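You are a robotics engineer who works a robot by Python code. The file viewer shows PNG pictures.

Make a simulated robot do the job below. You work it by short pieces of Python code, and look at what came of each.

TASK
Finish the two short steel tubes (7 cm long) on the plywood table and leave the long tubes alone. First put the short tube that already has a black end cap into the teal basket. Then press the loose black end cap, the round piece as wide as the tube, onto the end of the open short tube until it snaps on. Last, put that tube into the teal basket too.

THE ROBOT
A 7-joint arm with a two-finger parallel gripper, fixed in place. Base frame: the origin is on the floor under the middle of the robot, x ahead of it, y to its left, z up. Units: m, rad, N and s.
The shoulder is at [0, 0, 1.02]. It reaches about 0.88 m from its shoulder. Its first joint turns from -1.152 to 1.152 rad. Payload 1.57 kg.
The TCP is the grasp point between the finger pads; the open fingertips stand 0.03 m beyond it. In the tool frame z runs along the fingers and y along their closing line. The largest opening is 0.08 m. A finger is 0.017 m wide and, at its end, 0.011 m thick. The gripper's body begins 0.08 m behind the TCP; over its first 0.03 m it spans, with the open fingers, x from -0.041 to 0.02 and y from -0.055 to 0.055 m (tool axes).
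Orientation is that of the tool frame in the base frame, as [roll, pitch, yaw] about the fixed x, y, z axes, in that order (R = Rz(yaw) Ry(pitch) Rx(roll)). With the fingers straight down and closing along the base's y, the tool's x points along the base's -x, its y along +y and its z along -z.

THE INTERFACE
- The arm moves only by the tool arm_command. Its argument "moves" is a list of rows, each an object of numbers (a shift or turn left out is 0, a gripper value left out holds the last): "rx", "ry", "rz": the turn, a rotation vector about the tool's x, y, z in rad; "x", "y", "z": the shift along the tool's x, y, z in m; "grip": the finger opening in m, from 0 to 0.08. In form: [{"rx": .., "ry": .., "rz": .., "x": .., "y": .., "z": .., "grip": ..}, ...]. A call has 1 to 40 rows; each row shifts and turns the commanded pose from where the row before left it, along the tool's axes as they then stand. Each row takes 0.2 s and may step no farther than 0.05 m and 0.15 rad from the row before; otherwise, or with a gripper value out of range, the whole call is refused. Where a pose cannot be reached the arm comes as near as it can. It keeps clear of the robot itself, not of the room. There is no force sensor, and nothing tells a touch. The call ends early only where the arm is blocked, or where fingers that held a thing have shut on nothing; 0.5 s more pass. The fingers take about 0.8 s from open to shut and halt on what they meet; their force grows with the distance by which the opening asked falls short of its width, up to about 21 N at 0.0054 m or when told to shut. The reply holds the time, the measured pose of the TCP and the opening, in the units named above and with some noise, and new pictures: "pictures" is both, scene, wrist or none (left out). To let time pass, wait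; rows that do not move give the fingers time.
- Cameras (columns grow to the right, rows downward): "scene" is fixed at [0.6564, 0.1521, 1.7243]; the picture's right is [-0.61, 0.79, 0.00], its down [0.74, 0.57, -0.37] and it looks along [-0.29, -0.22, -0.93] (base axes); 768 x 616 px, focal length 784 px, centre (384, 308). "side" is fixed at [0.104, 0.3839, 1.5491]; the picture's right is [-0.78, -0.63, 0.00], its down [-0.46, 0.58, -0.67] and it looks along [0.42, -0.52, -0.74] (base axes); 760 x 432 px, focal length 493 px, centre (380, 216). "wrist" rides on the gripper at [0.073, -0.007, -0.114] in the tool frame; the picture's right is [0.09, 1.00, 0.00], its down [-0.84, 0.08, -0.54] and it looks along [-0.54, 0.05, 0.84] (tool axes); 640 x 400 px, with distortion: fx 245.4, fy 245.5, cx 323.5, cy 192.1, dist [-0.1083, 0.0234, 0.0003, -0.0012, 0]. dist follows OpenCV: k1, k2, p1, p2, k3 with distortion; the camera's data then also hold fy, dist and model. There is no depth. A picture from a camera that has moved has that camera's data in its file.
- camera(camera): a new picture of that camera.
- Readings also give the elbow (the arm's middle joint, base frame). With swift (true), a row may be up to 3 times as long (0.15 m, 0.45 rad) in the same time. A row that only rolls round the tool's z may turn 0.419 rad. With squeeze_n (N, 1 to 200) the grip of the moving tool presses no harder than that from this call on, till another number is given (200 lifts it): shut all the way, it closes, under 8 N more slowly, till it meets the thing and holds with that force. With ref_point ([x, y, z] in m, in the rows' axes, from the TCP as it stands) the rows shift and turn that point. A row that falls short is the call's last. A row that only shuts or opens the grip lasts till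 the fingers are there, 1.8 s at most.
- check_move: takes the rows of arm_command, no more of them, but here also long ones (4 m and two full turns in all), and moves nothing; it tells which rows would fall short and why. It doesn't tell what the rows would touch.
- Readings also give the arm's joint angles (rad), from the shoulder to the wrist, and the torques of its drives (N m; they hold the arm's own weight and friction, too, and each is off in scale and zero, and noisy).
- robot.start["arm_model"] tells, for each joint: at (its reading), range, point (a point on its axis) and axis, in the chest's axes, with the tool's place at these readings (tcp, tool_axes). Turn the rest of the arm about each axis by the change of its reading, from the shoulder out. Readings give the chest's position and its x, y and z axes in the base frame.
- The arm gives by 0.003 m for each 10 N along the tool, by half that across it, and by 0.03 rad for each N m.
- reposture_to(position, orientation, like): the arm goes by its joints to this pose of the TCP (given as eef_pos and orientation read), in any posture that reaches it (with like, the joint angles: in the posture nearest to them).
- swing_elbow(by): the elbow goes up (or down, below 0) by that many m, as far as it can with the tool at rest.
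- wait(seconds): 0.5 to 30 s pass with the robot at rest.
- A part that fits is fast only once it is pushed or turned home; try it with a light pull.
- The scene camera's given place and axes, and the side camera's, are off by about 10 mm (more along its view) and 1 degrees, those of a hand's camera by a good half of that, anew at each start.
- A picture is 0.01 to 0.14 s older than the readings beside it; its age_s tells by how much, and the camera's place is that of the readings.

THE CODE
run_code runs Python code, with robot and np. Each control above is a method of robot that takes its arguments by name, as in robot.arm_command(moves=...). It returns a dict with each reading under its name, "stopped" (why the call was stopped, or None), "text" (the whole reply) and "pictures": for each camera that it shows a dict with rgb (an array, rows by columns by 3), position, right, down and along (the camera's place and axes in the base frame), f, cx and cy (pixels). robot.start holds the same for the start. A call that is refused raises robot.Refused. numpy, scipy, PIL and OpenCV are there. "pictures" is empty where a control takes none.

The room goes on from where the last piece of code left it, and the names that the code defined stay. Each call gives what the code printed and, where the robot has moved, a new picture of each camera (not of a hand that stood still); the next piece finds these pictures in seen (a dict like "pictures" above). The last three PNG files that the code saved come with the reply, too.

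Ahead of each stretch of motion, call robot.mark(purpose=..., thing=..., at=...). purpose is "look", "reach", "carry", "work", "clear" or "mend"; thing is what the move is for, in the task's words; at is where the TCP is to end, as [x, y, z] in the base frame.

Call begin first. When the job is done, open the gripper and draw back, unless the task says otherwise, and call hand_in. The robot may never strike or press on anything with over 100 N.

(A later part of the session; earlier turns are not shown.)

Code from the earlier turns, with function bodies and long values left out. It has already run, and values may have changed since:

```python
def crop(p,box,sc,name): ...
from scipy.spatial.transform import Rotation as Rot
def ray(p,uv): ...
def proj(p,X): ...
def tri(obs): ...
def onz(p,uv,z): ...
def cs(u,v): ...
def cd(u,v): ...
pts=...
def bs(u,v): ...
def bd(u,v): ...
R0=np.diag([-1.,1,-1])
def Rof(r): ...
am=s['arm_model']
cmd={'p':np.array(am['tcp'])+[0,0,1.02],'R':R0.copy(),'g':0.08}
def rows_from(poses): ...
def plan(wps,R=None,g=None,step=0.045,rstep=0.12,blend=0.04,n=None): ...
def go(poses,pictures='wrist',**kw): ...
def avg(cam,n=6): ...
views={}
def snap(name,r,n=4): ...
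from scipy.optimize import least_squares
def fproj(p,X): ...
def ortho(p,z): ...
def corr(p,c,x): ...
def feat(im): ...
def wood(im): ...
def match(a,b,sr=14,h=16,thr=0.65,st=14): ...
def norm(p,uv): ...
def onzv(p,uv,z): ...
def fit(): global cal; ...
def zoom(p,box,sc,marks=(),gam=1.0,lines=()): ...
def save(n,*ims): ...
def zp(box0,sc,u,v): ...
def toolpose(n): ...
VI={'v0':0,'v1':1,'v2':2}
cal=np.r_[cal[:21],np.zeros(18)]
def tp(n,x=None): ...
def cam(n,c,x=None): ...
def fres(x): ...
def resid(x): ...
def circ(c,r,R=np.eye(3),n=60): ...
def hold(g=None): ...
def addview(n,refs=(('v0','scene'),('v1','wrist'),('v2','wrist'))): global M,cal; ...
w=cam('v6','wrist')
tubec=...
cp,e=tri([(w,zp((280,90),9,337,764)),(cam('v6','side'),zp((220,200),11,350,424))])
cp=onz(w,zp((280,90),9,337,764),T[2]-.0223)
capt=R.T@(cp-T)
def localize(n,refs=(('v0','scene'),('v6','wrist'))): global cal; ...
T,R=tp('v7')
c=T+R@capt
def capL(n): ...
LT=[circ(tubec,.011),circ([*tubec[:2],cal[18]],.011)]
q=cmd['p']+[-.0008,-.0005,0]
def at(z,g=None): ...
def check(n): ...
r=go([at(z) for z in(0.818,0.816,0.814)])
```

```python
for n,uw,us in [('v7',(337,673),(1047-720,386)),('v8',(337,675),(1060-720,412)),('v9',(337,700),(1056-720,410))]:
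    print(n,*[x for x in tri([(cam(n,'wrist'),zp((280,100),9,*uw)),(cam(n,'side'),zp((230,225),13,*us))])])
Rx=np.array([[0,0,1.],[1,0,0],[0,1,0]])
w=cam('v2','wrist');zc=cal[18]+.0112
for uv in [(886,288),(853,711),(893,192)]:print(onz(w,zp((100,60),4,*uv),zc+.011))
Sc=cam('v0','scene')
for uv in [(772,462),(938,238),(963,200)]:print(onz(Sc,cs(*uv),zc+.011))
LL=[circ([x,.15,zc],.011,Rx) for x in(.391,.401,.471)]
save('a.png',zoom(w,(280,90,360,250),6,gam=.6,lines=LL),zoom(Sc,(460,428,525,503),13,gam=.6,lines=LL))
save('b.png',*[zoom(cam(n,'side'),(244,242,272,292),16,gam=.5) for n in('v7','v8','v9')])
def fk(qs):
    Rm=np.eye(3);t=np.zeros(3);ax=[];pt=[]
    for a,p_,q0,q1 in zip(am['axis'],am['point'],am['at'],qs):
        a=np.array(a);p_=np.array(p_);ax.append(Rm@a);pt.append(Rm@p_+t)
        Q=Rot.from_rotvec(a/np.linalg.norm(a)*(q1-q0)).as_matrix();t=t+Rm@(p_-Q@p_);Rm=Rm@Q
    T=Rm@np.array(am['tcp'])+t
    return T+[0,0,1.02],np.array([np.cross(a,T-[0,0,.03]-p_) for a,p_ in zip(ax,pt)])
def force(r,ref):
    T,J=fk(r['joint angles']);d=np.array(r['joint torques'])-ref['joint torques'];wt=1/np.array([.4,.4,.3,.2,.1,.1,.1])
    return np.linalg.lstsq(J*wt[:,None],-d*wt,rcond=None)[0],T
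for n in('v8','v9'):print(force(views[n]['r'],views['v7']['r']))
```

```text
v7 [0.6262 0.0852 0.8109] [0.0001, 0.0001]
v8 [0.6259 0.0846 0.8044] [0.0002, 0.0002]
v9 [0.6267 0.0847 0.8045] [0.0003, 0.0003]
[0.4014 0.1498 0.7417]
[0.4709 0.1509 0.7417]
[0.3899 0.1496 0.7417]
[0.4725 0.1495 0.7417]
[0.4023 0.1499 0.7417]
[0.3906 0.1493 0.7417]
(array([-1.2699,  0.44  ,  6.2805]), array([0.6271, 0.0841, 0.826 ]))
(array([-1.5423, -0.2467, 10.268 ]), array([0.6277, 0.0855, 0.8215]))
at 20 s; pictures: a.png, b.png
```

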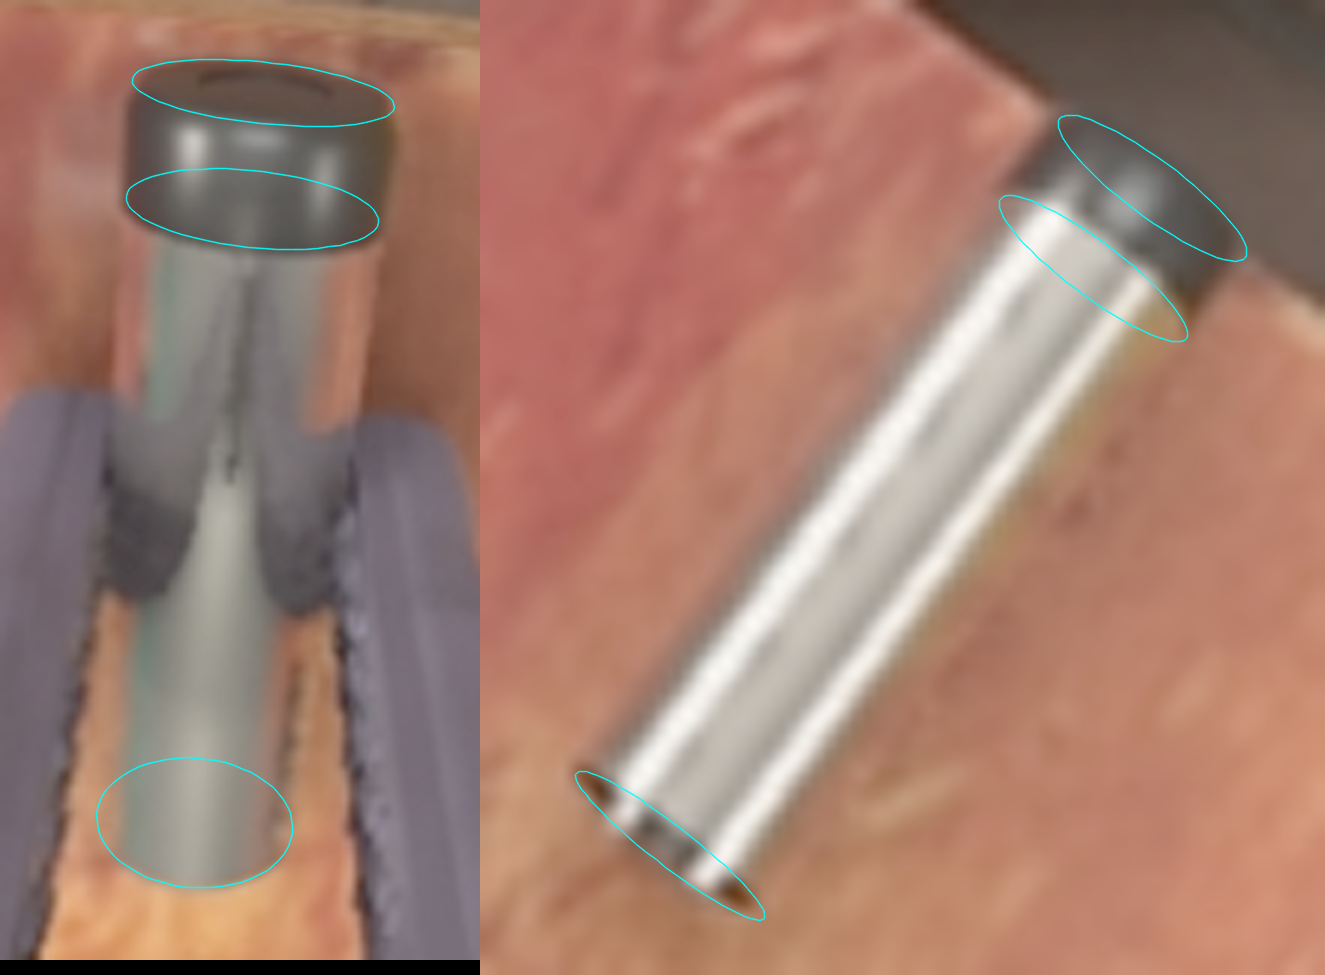

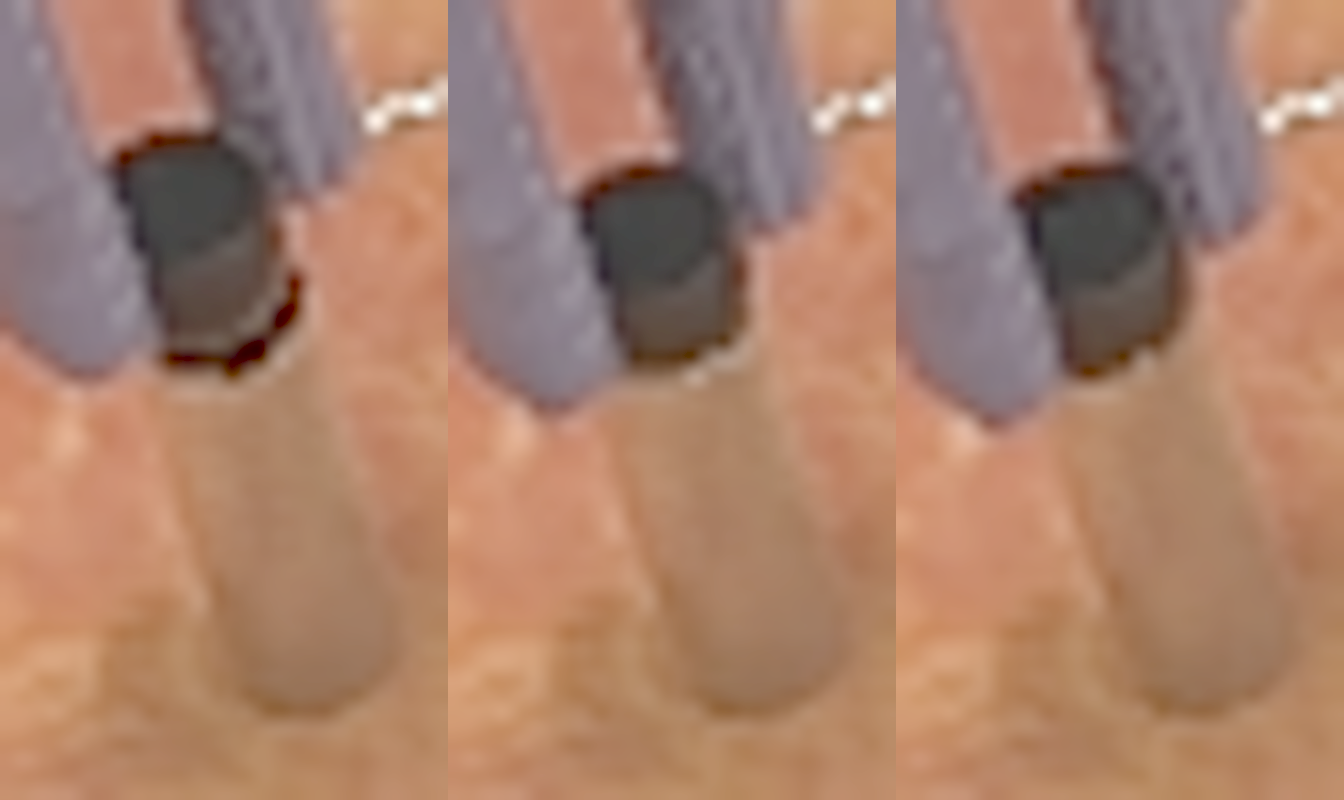

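```python
robot.mark(purpose='work',thing='loose black end cap',at=[q[0],q[1],0.840])
r=go([at(0.818),at(0.8212),at(0.8212,0.034),at(0.830),at(0.840)]);v=snap('v10',r);check('v10')
```

```text
time_s: 21.6
eef_pos: [0.6253, 0.0849, 0.8383]
orientation: [3.141, 0.001, -3.14]
width: 0.0344
joint angles: [-0.134, 1.133, 0.073, 0.733, 0.0, 1.203, 0.134]
joint torques: [-0.41, -12.39, -8.23, -3.84, -0.03, 0.11, -0.03]
elbow: [0.3458, 0.0484, 1.1404]
joints allow a turn about the tool's z of: [2.793, -3.142]
chest position: [0.0005, -0.0014, 1.0207]
chest axes: [[1.0, 0.0, 0.0], [0.0, 1.0, 0.0], [0.0, 0.0, 1.0]]
cmd [0.626  0.0844 0.84  ] err [-0.0007  0.0005 -0.0017] [ 0.0006 -0.001   0.0016] None
('v0', 'scene') ('v10', 'wrist') 111
('v6', 'wrist') ('v10', 'wrist') 233
('v7', 'wrist') ('v10', 'wrist') 228
('v0', 'scene') ('v10', 'wrist') 105
('v6', 'wrist') ('v10', 'wrist') 236
('v7', 'wrist') ('v10', 'wrist') 234
v10 pose [0.6256 0.0846 0.8389] dev [-0.0004  0.0002 -0.0011  0.0012  0.0002  0.0002]
cap top - tube top [-0.0005 -0.0001  0.027 ]
at 22 s; pictures: scene, wrist, side, a.png, b.png
```

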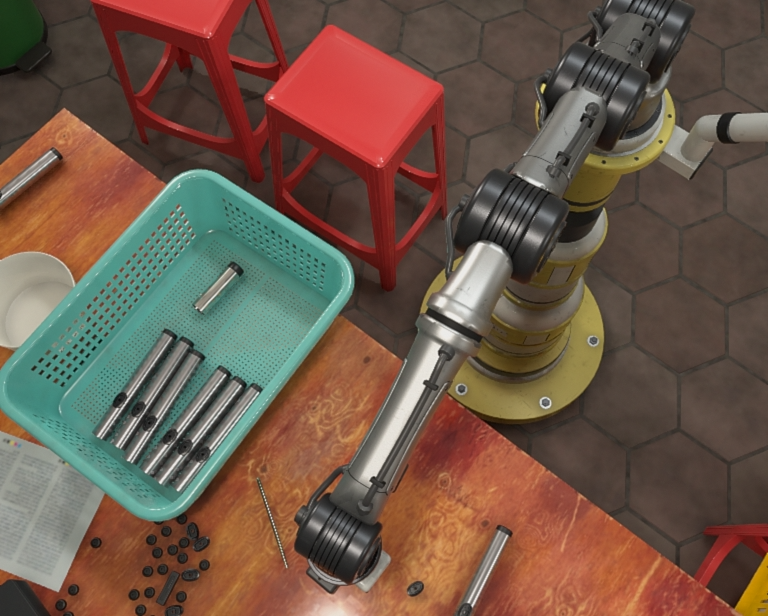

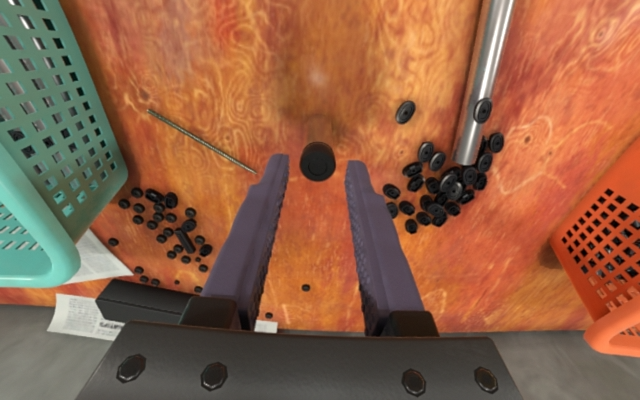

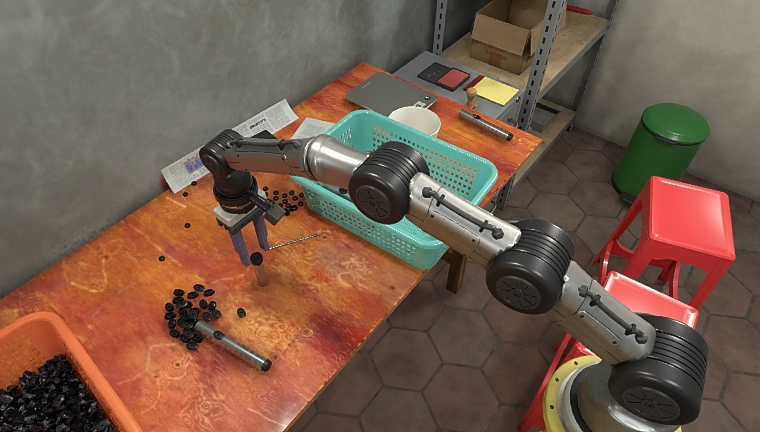

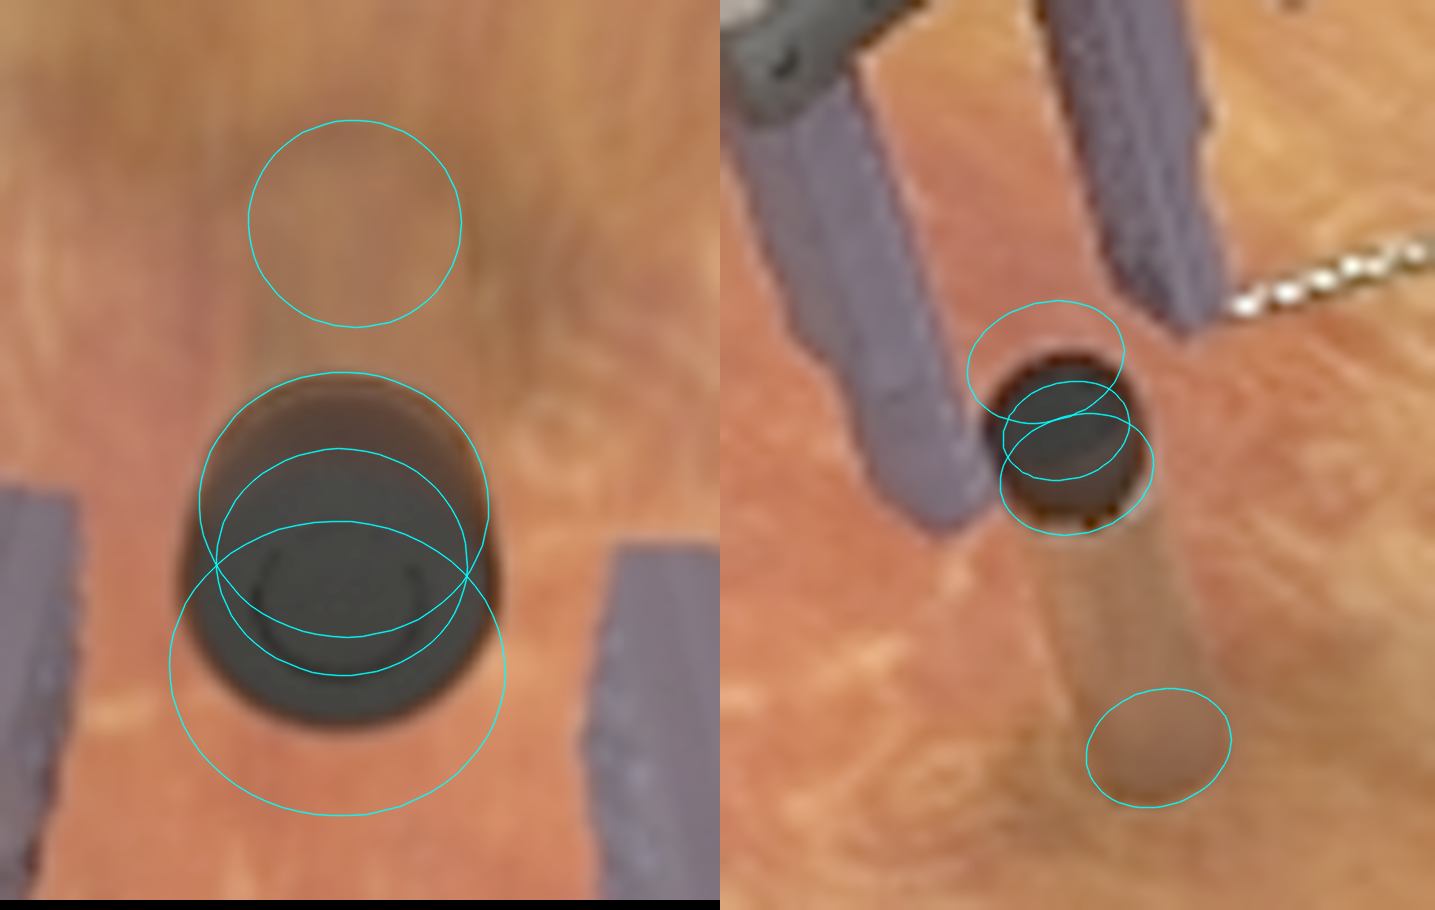

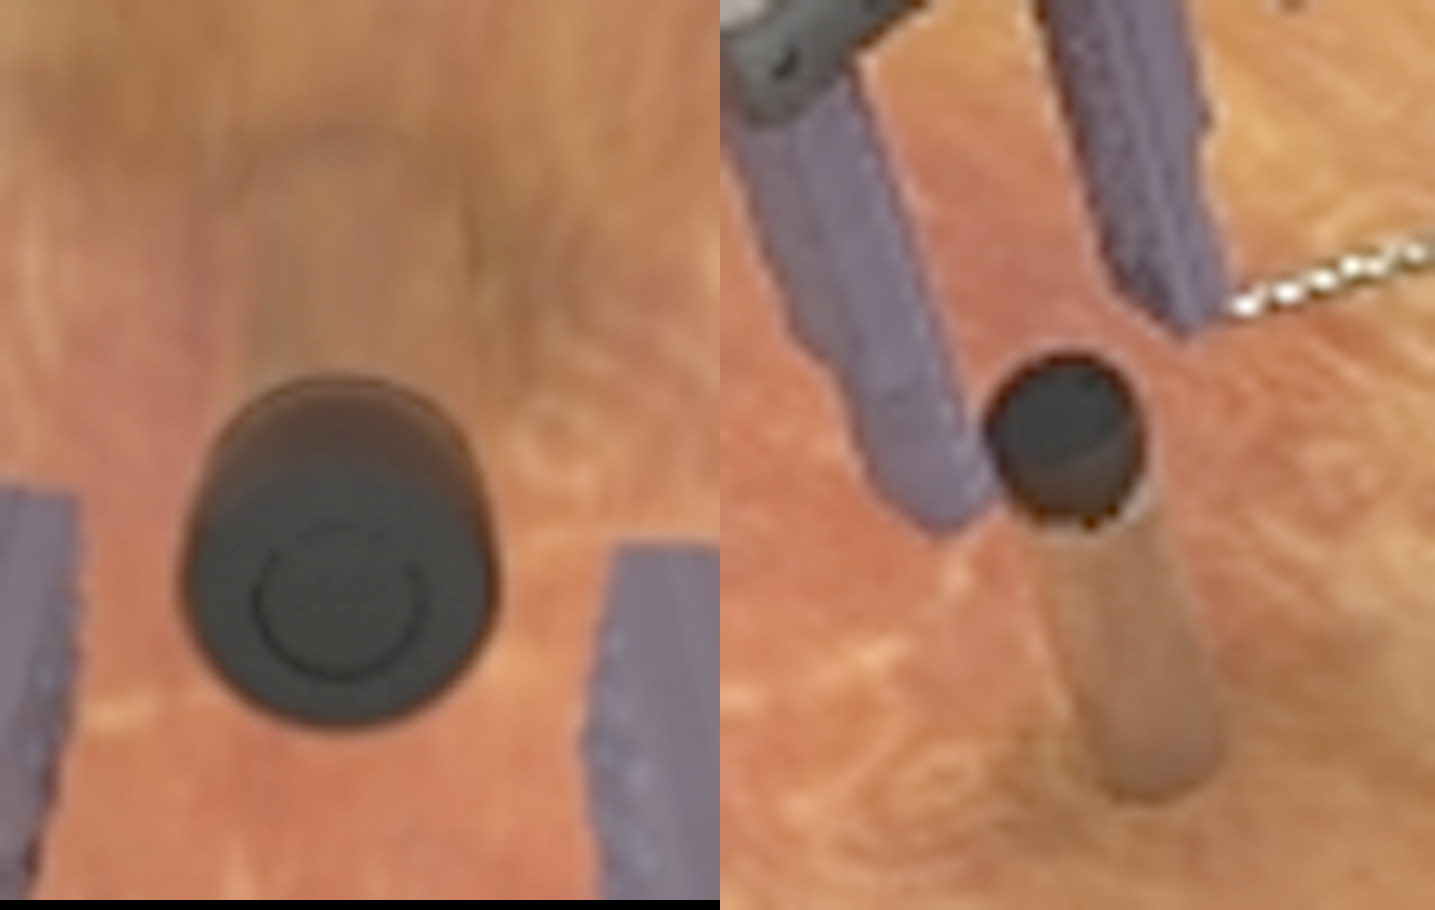

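```python
print(tri([(cam('v10','wrist'),zp((280,100),9,339,594)),(cam('v10','side'),zp((230,225),13,1061-720,412))]))
rad=np.array([q[0],q[1],0]);rad/=np.linalg.norm(rad);tan=np.cross([0,0,1],rad)
def press(z,back,pitch):
    R=Rot.from_rotvec(tan*pitch).as_matrix()@R0
    tip=np.array([q[0],q[1],z-.03])-rad*back
    return (tip-R[:,2]*.03,R,None)
def pr(z,zc=0.834,k=.3):
    l=max(0,zc-z);return press(z,k*l,l*1.0)
robot.mark(purpose='work',thing='loose black end cap',at=[q[0],q[1],0.830])
r=go([hold(0.0)]+[pr(z) for z in(0.837,0.834,0.831,0.828,0.825,0.822,0.820)]);v=snap('v11',r)
print(force(r,views['v7']['r']))
def check(n,top=.0143):
    views[n]['cmd']={'p':np.array(views[n]['r']['eef_pos']),'R':Rof(views[n]['r'])}
    localize(n,(('v0','scene'),('v6','wrist'),('v7','wrist')));T,R=tp(n);print('tips - tube top',T+R[:,2]*.03-tubec,'tilt',Rot.from_matrix(R@R0.T).as_rotvec())
    Ls=LT+[circ(tubec+[0,0,top],.011)]
    save('a.png',zoom(cam(n,'wrist'),(280,100,360,200),9,gam=.6,lines=Ls),zoom(cam(n,'side'),(230,225,285,295),13,gam=.6,lines=Ls))
    save('b.png',zoom(cam(n,'wrist'),(280,100,360,200),9,gam=.6),zoom(cam(n,'side'),(230,225,285,295),13,gam=.6))
check('v11')
```

```text
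(array([0.6256, 0.0845, 0.8045]), [0.0001, 0.0001])
time_s: 24.1
eef_pos: [0.6251, 0.0846, 0.8327]
orientation: [3.138, 0.0, 3.141]
width: 0.0003
joint angles: [-0.134, 1.14, 0.077, 0.733, 0.003, 1.192, 0.133]
joint torques: [-0.35, -3.54, -1.44, -0.13, -0.1, -0.45, -0.03]
elbow: [0.3476, 0.0473, 1.1349]
joints allow a turn about the tool's z of: [2.793, -3.142]
chest position: [0.0003, -0.0014, 1.0207]
chest axes: [[1.0, 0.0, 0.0003], [0.0, 1.0, 0.0], [-0.0003, 0.0, 1.0]]
cmd [0.6222 0.0839 0.82  ] err [0.0029 0.0007 0.0127] [ 0.0055 -0.0139 -0.0006] None
(array([-1.5087,  0.3293, 14.78  ]), array([0.6258, 0.085 , 0.8325]))
('v0', 'scene') ('v11', 'wrist') 120
('v6', 'wrist') ('v11', 'wrist') 240
('v7', 'wrist') ('v11', 'wrist') 231
('v0', 'scene') ('v11', 'wrist') 115
('v6', 'wrist') ('v11', 'wrist') 243
('v7', 'wrist') ('v11', 'wrist') 240
v11 pose [0.6258 0.0844 0.834 ] dev [ 0.0007 -0.0002  0.0013  0.0009 -0.0012  0.0007]
tips - tube top [-0.0001 -0.0001  0.0144] tilt [ 0.0045 -0.0012  0.0001]
at 24 s; pictures: scene, wrist, side, a.png, b.png
```

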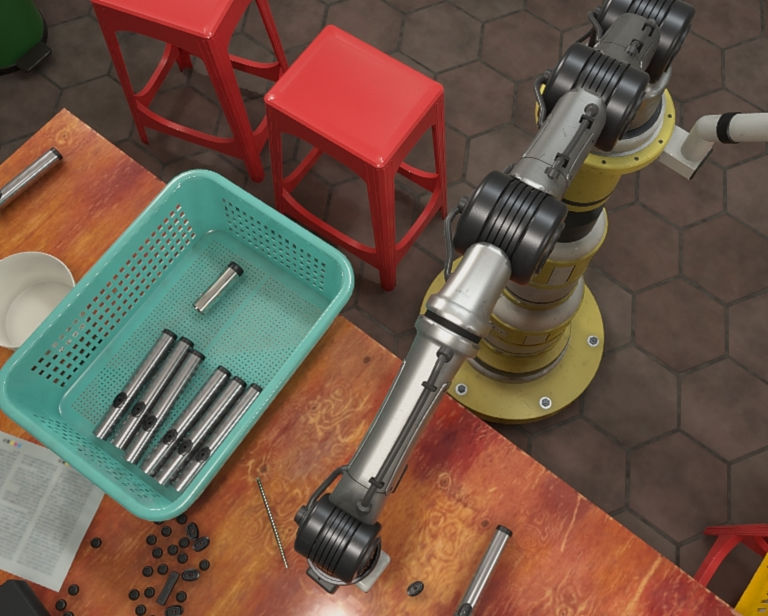

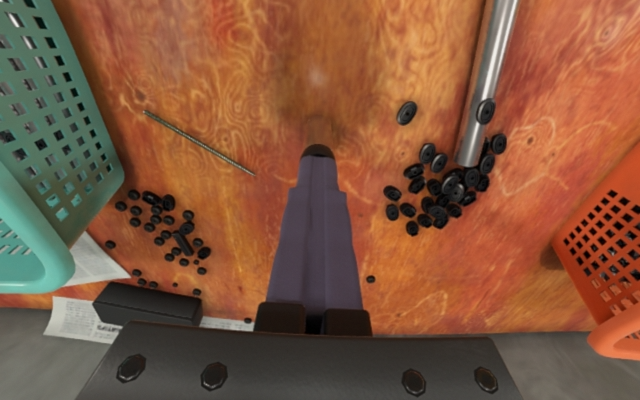

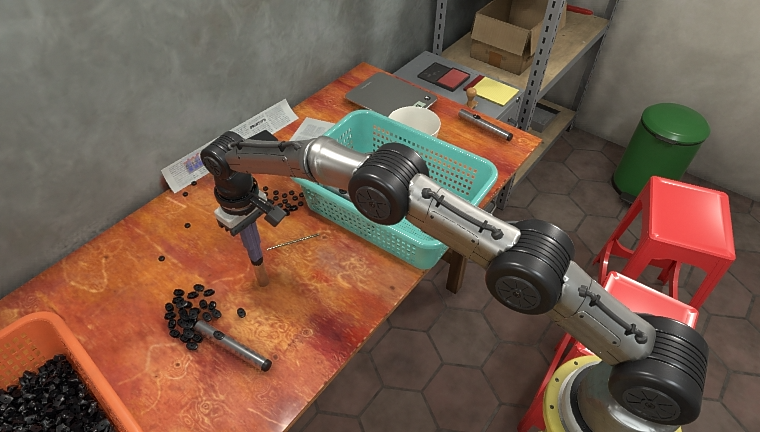

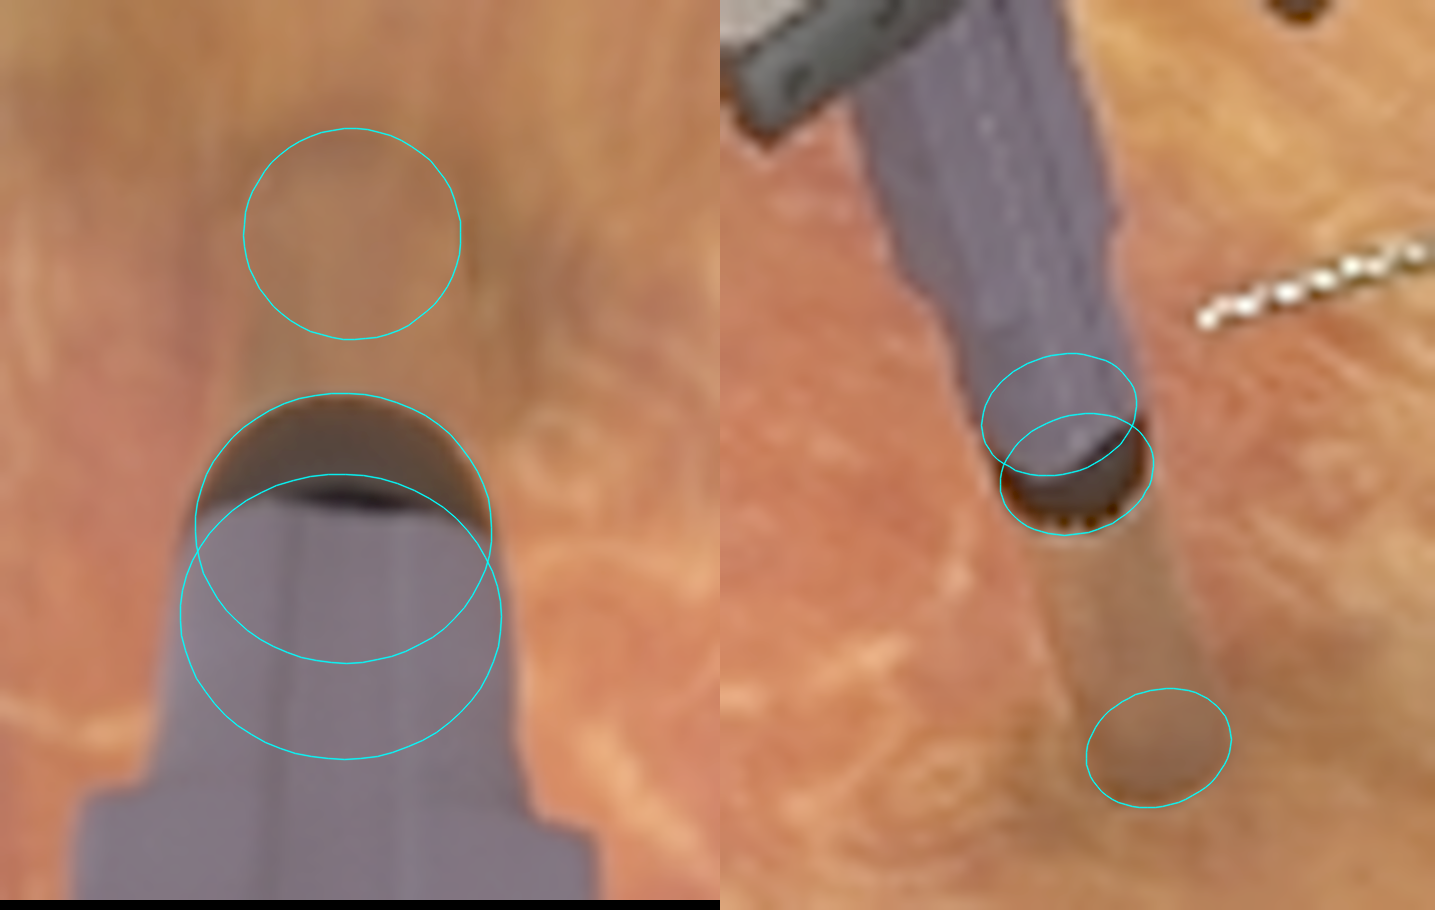

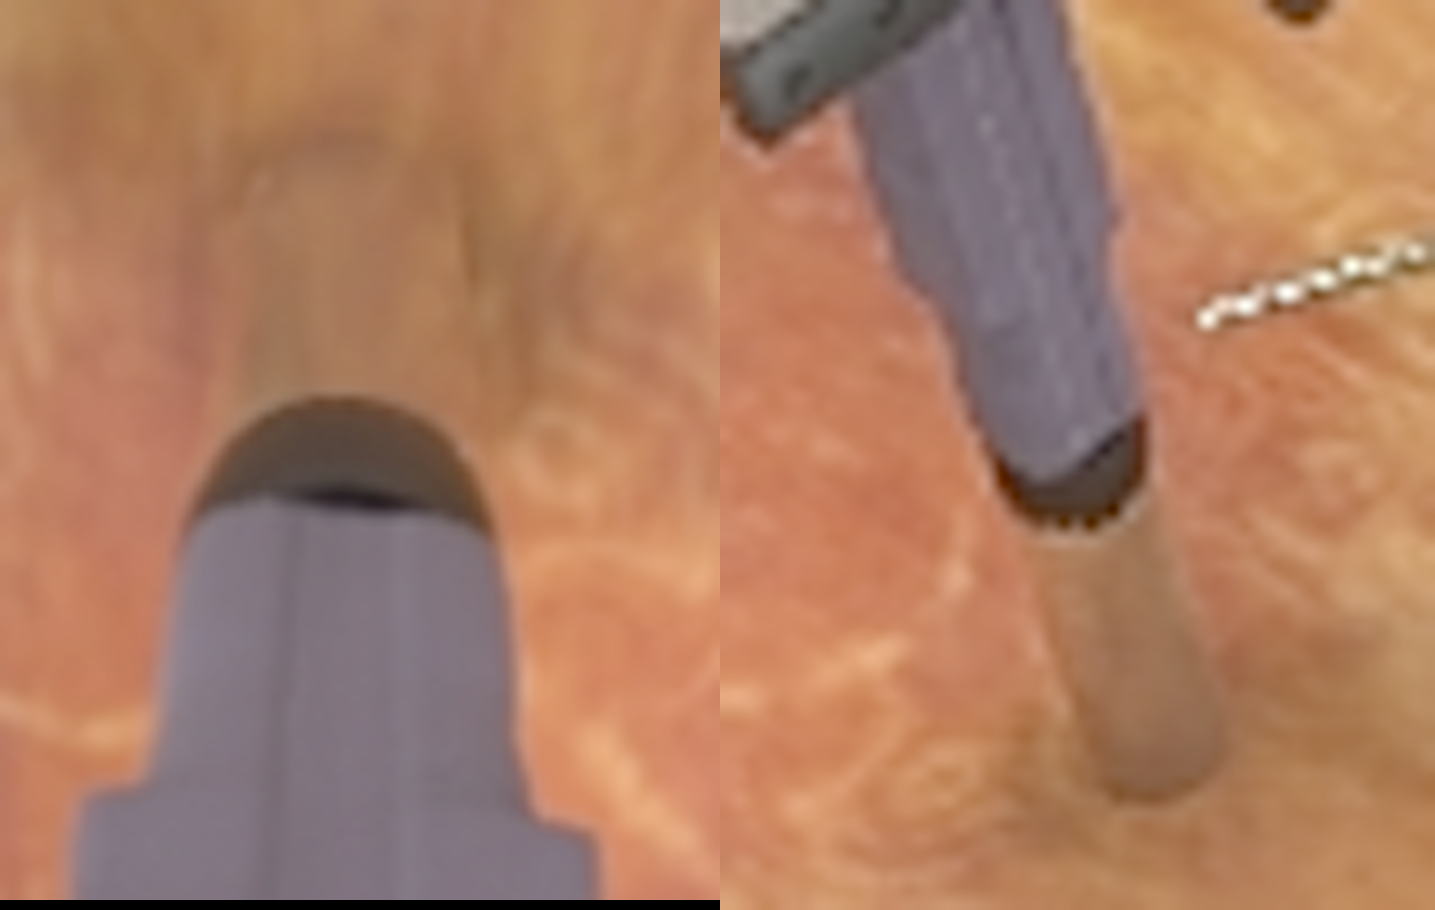

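```python
def pr2(z):
    l=.820-z;return press(z,.0042+.42*l,.014+1.1*l)
r=go([pr2(z) for z in(0.8175,0.815,0.8125,0.810)]);v=snap('v12',r)
print(force(r,views['v7']['r']));check('v12')
```

```text
time_s: 25.3
eef_pos: [0.6265, 0.0844, 0.8288]
orientation: [3.14, 0.004, -3.141]
width: 0.0003
joint angles: [-0.134, 1.138, 0.082, 0.738, 0.002, 1.18, 0.134]
joint torques: [-0.22, 1.49, 2.64, 2.85, 0.14, 0.76, -0.06]
elbow: [0.3495, 0.0497, 1.1343]
joints allow a turn about the tool's z of: [2.793, -3.142]
chest position: [0.0002, -0.0015, 1.0207]
chest axes: [[1.0, 0.0, 0.0004], [0.0, 1.0, 0.0001], [-0.0004, -0.0001, 1.0]]
cmd [0.6184 0.0834 0.81  ] err [0.0081 0.001  0.0188] [ 0.0049 -0.0288  0.0006] None
(array([ 3.1069,  0.3065, 20.6316]), array([0.626 , 0.0848, 0.83  ]))
('v0', 'scene') ('v12', 'wrist') 119
('v6', 'wrist') ('v12', 'wrist') 240
('v7', 'wrist') ('v12', 'wrist') 231
('v0', 'scene') ('v12', 'wrist') 113
('v6', 'wrist') ('v12', 'wrist') 241
('v7', 'wrist') ('v12', 'wrist') 239
v12 pose [0.6255 0.0845 0.8305] dev [-0.001   0.0001  0.0017  0.001  -0.0005 -0.0006]
tips - tube top [-0.0003 -0.0001  0.011 ] tilt [ 0.0026 -0.0045  0.    ]
at 25 s; pictures: scene, wrist, side, a.png, b.png
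```

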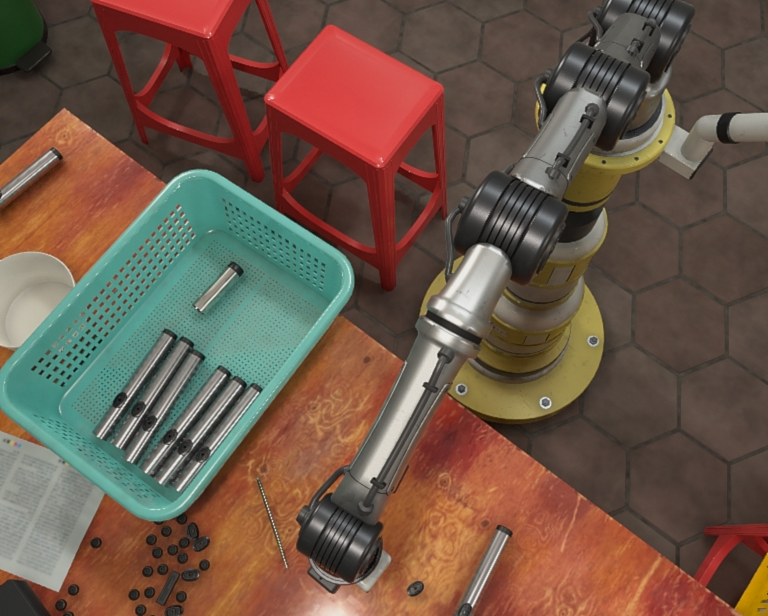

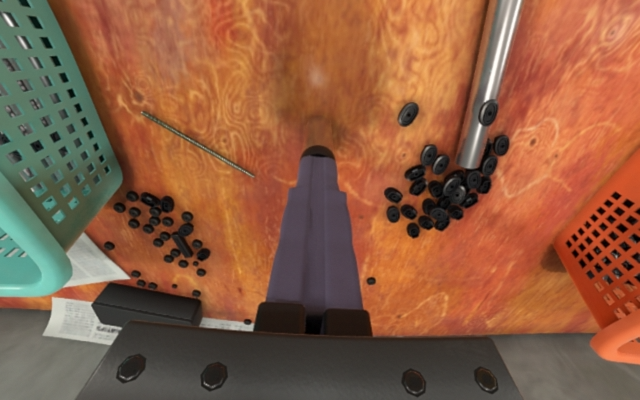

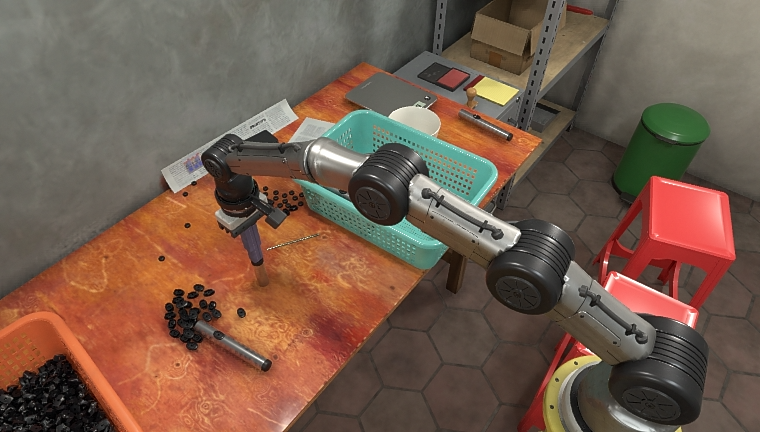

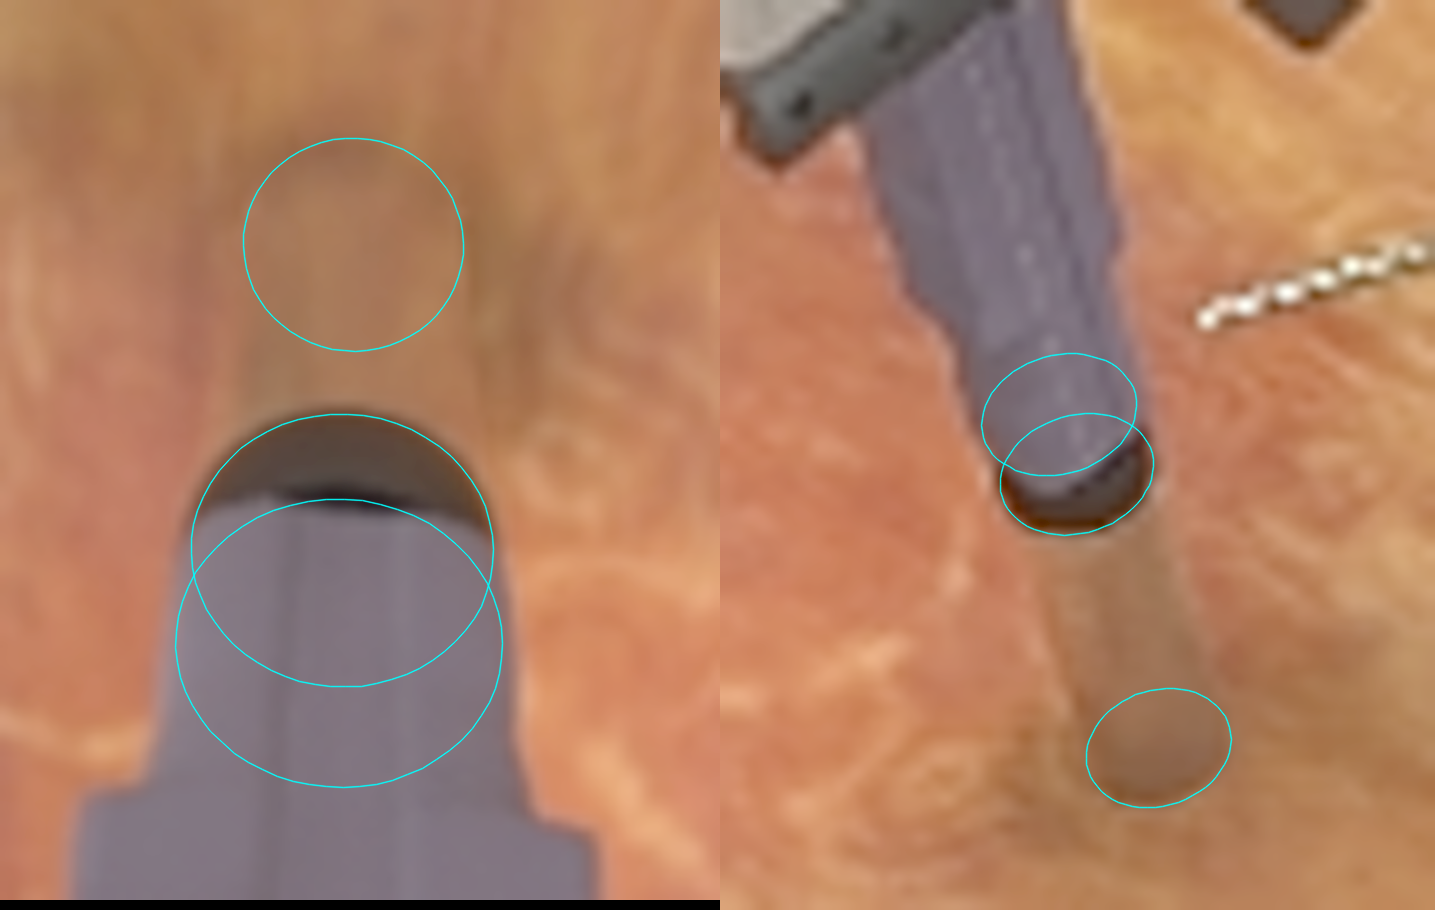

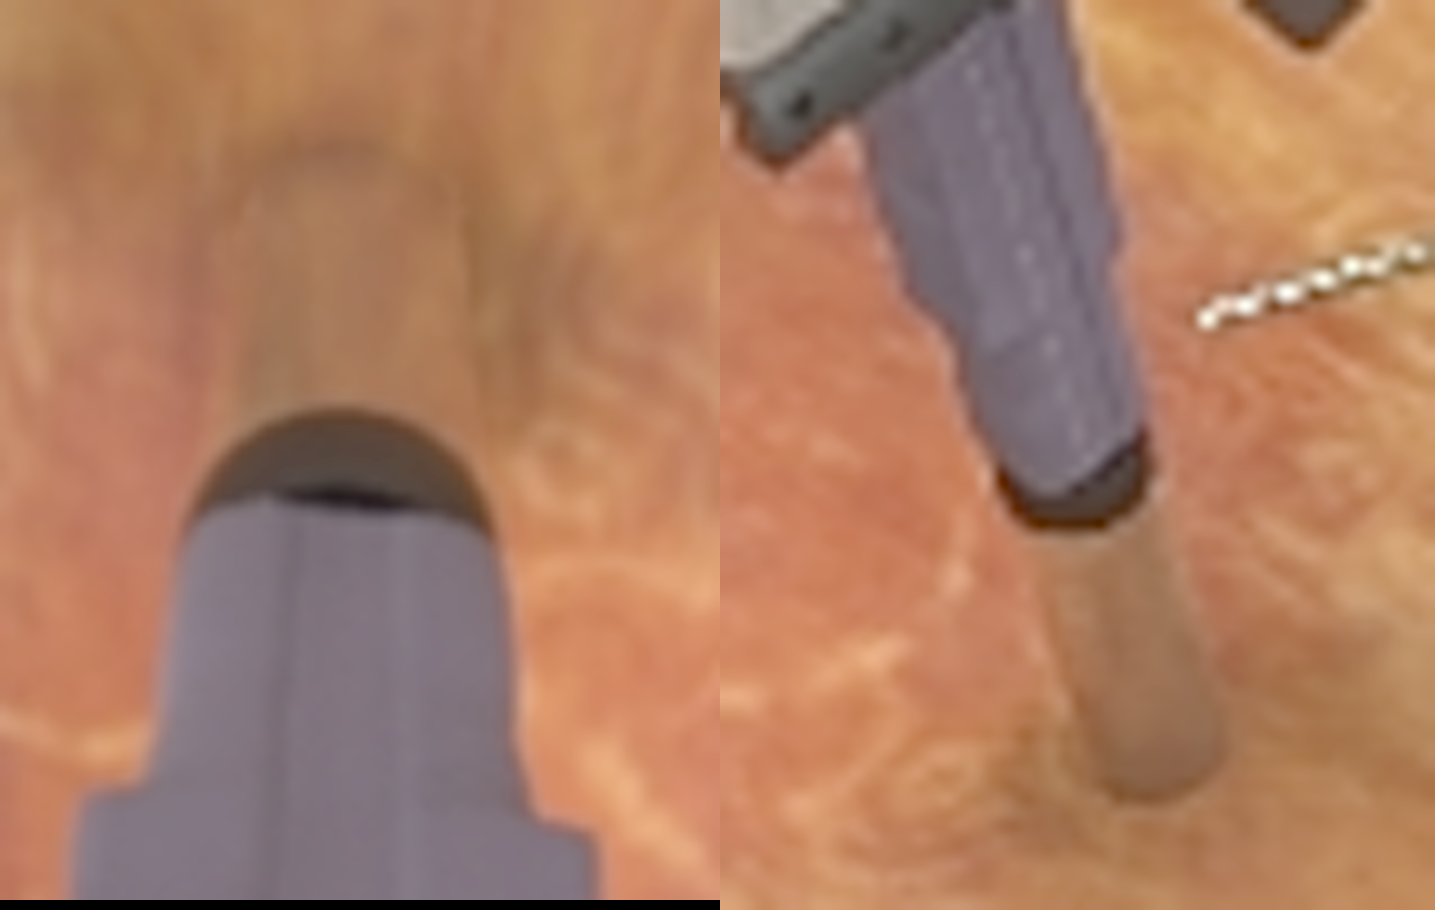

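```python
r=go([press(.807,.009,.029),press(.804,.0097,.033)]);v=snap('v13',r)
print(force(r,views['v7']['r']));check('v13',.0105)
```

```text
time_s: 25.9
eef_pos: [0.6269, 0.0844, 0.8287]
orientation: [3.14, -0.001, -3.141]
width: 0.0003
joint angles: [-0.134, 1.147, 0.077, 0.726, 0.002, 1.192, 0.134]
joint torques: [-0.23, 4.54, 5.2, 4.01, -0.39, -0.35, 0.01]
elbow: [0.3487, 0.0491, 1.1345]
joints allow a turn about the tool's z of: [2.793, -3.142]
chest position: [0.0, -0.0014, 1.0207]
chest axes: [[1.0, 0.0, 0.0005], [0.0, 1.0, 0.0001], [-0.0005, -0.0001, 1.0]]
cmd [0.6174 0.0832 0.804 ] err [0.0095 0.0012 0.0247] [ 0.006  -0.0317  0.0006] None
(array([-1.0264,  1.3062, 28.2404]), array([0.6266, 0.0849, 0.83  ]))
('v0', 'scene') ('v13', 'wrist') 120
('v6', 'wrist') ('v13', 'wrist') 241
('v7', 'wrist') ('v13', 'wrist') 232
('v0', 'scene') ('v13', 'wrist') 114
('v6', 'wrist') ('v13', 'wrist') 242
('v7', 'wrist') ('v13', 'wrist') 239
v13 pose [0.626  0.0845 0.8305] dev [-0.0009  0.0001  0.0018  0.0006 -0.0011 -0.0007]
tips - tube top [-0.     -0.0001  0.0109] tilt [ 0.0022 -0.0001 -0.0001]
at 26 s; pictures: scene, wrist, side, a.png, b.png
```

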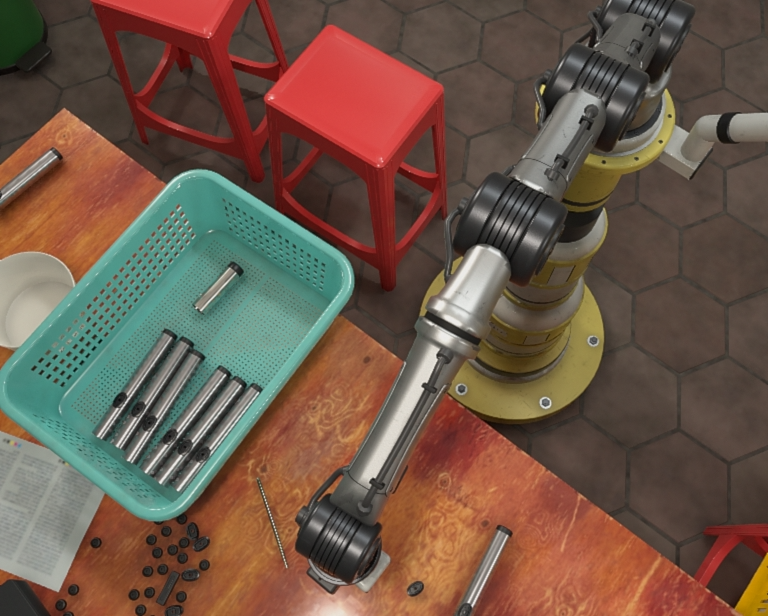

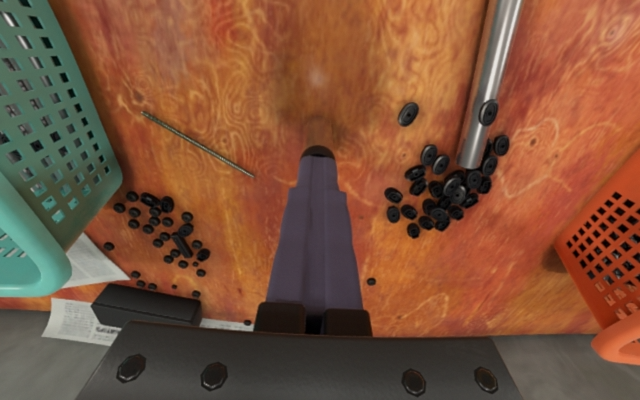

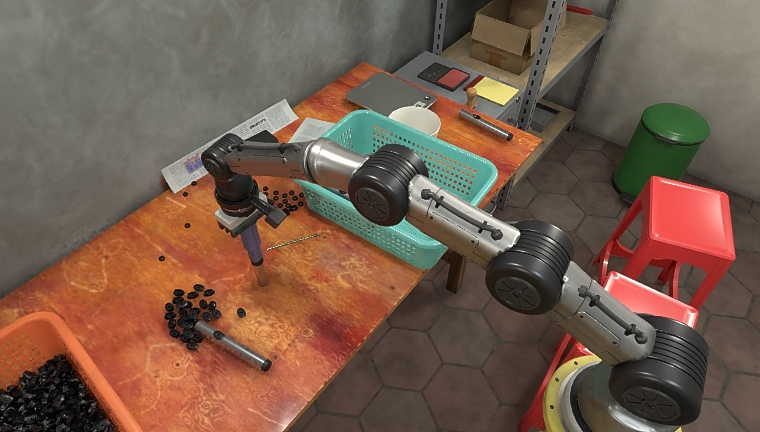

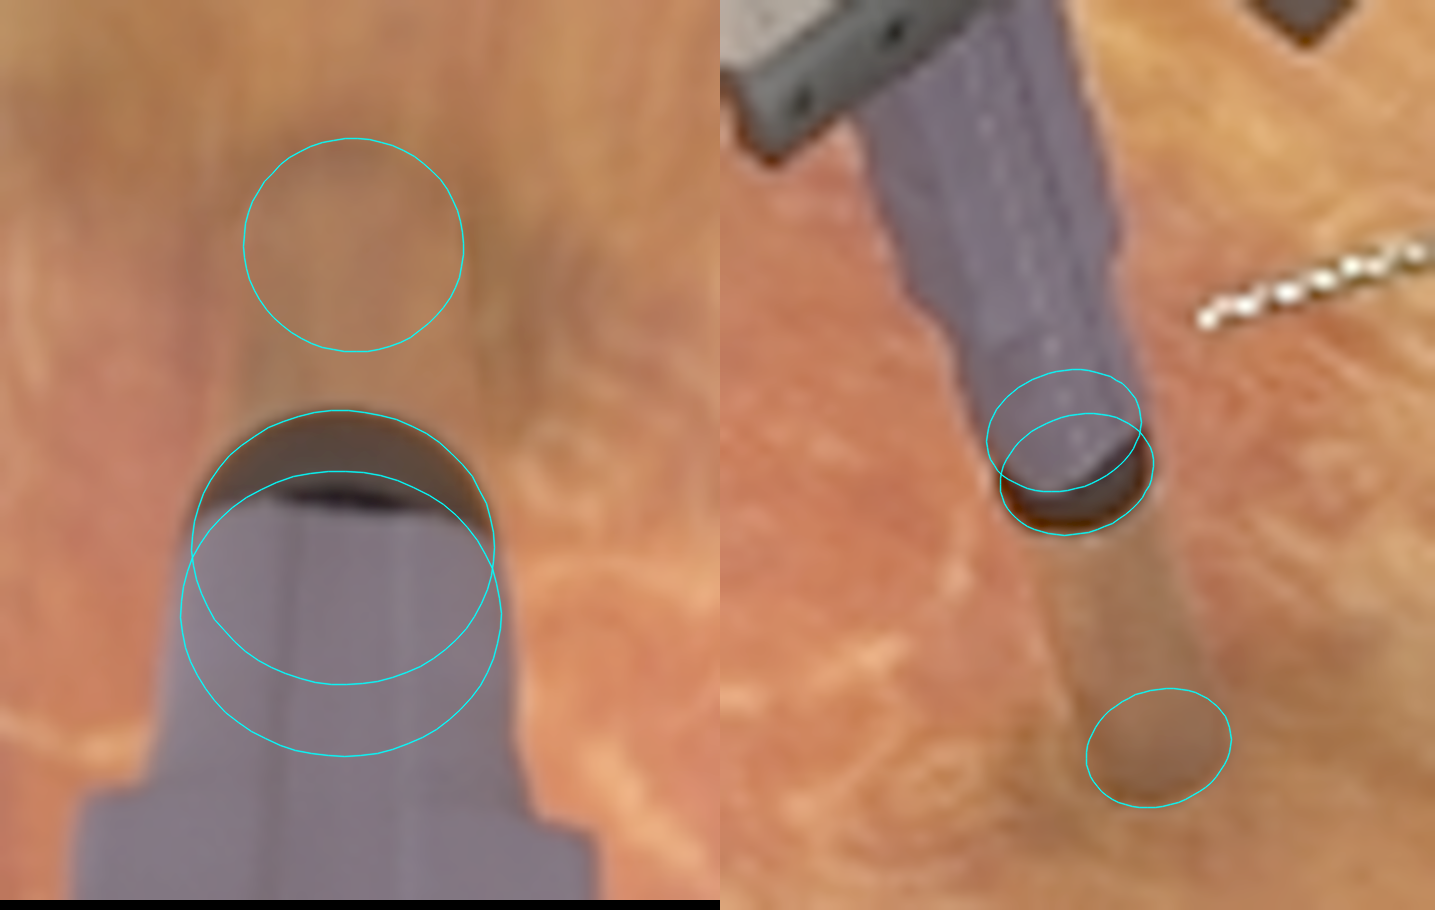

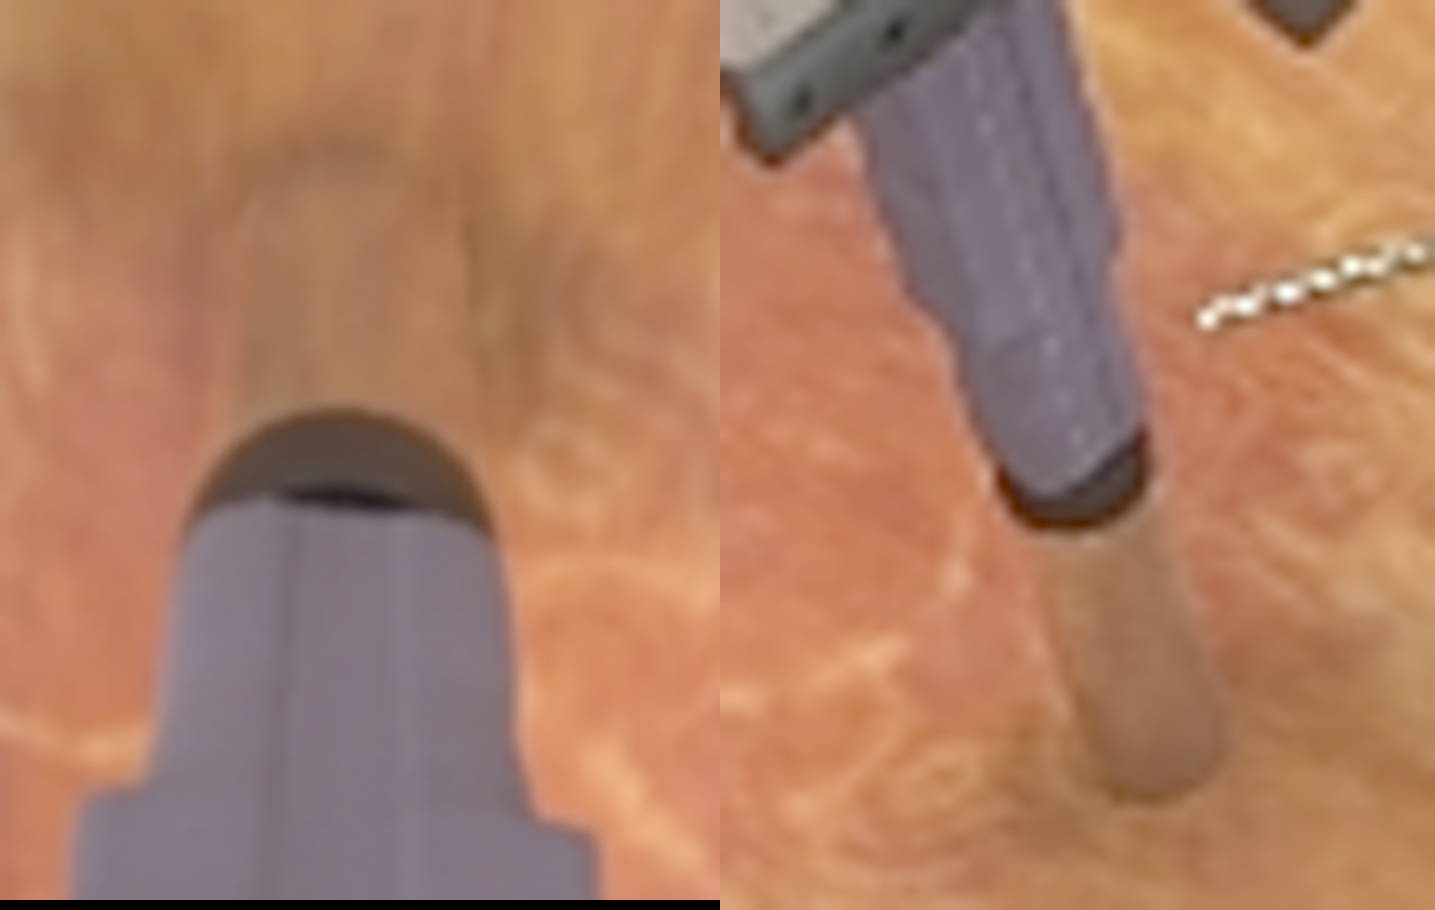

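```python
def pr3(z):
    l=max(0,.8305-z);return press(z,.366*l,1.25*l)
robot.mark(purpose='reach',thing='short tube with the new end cap',at=[q[0],q[1],0.8215])
r=go([pr3(z) for z in(.810,.817,.824,.8305,.837)]+[at(.837,0.038),at(.829),at(.8215)]);v=snap('v14',r);check('v14',.0105)
```

```text
time_s: 28.3
eef_pos: [0.6278, 0.0866, 0.8221]
orientation: [3.14, -0.003, -3.141]
width: 0.0382
joint angles: [-0.134, 1.161, 0.08, 0.717, 0.0, 1.185, 0.134]
joint torques: [-0.41, -12.94, -8.28, -3.34, 0.01, 0.01, -0.04]
elbow: [0.3506, 0.0464, 1.1272]
joints allow a turn about the tool's z of: [2.793, -3.142]
chest position: [0.0005, -0.0014, 1.0207]
chest axes: [[1.0, 0.0, 0.0], [0.0, 1.0, 0.0], [0.0, 0.0, 1.0]]
cmd [0.626  0.0844 0.8215] err [0.0018 0.0022 0.0006] [0.0016 0.003  0.0006] None
('v0', 'scene') ('v14', 'wrist') 102
('v6', 'wrist') ('v14', 'wrist') 219
('v7', 'wrist') ('v14', 'wrist') 218
('v0', 'scene') ('v14', 'wrist') 95
('v6', 'wrist') ('v14', 'wrist') 218
('v7', 'wrist') ('v14', 'wrist') 223
v14 pose [0.6268 0.0849 0.8217] dev [-0.001  -0.0017 -0.0004 -0.0002 -0.0001 -0.0005]
tips - tube top [0.0007 0.0003 0.0021] tilt [0.0014 0.0029 0.0001]
at 28 s; pictures: scene, wrist, side, a.png, b.png
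```

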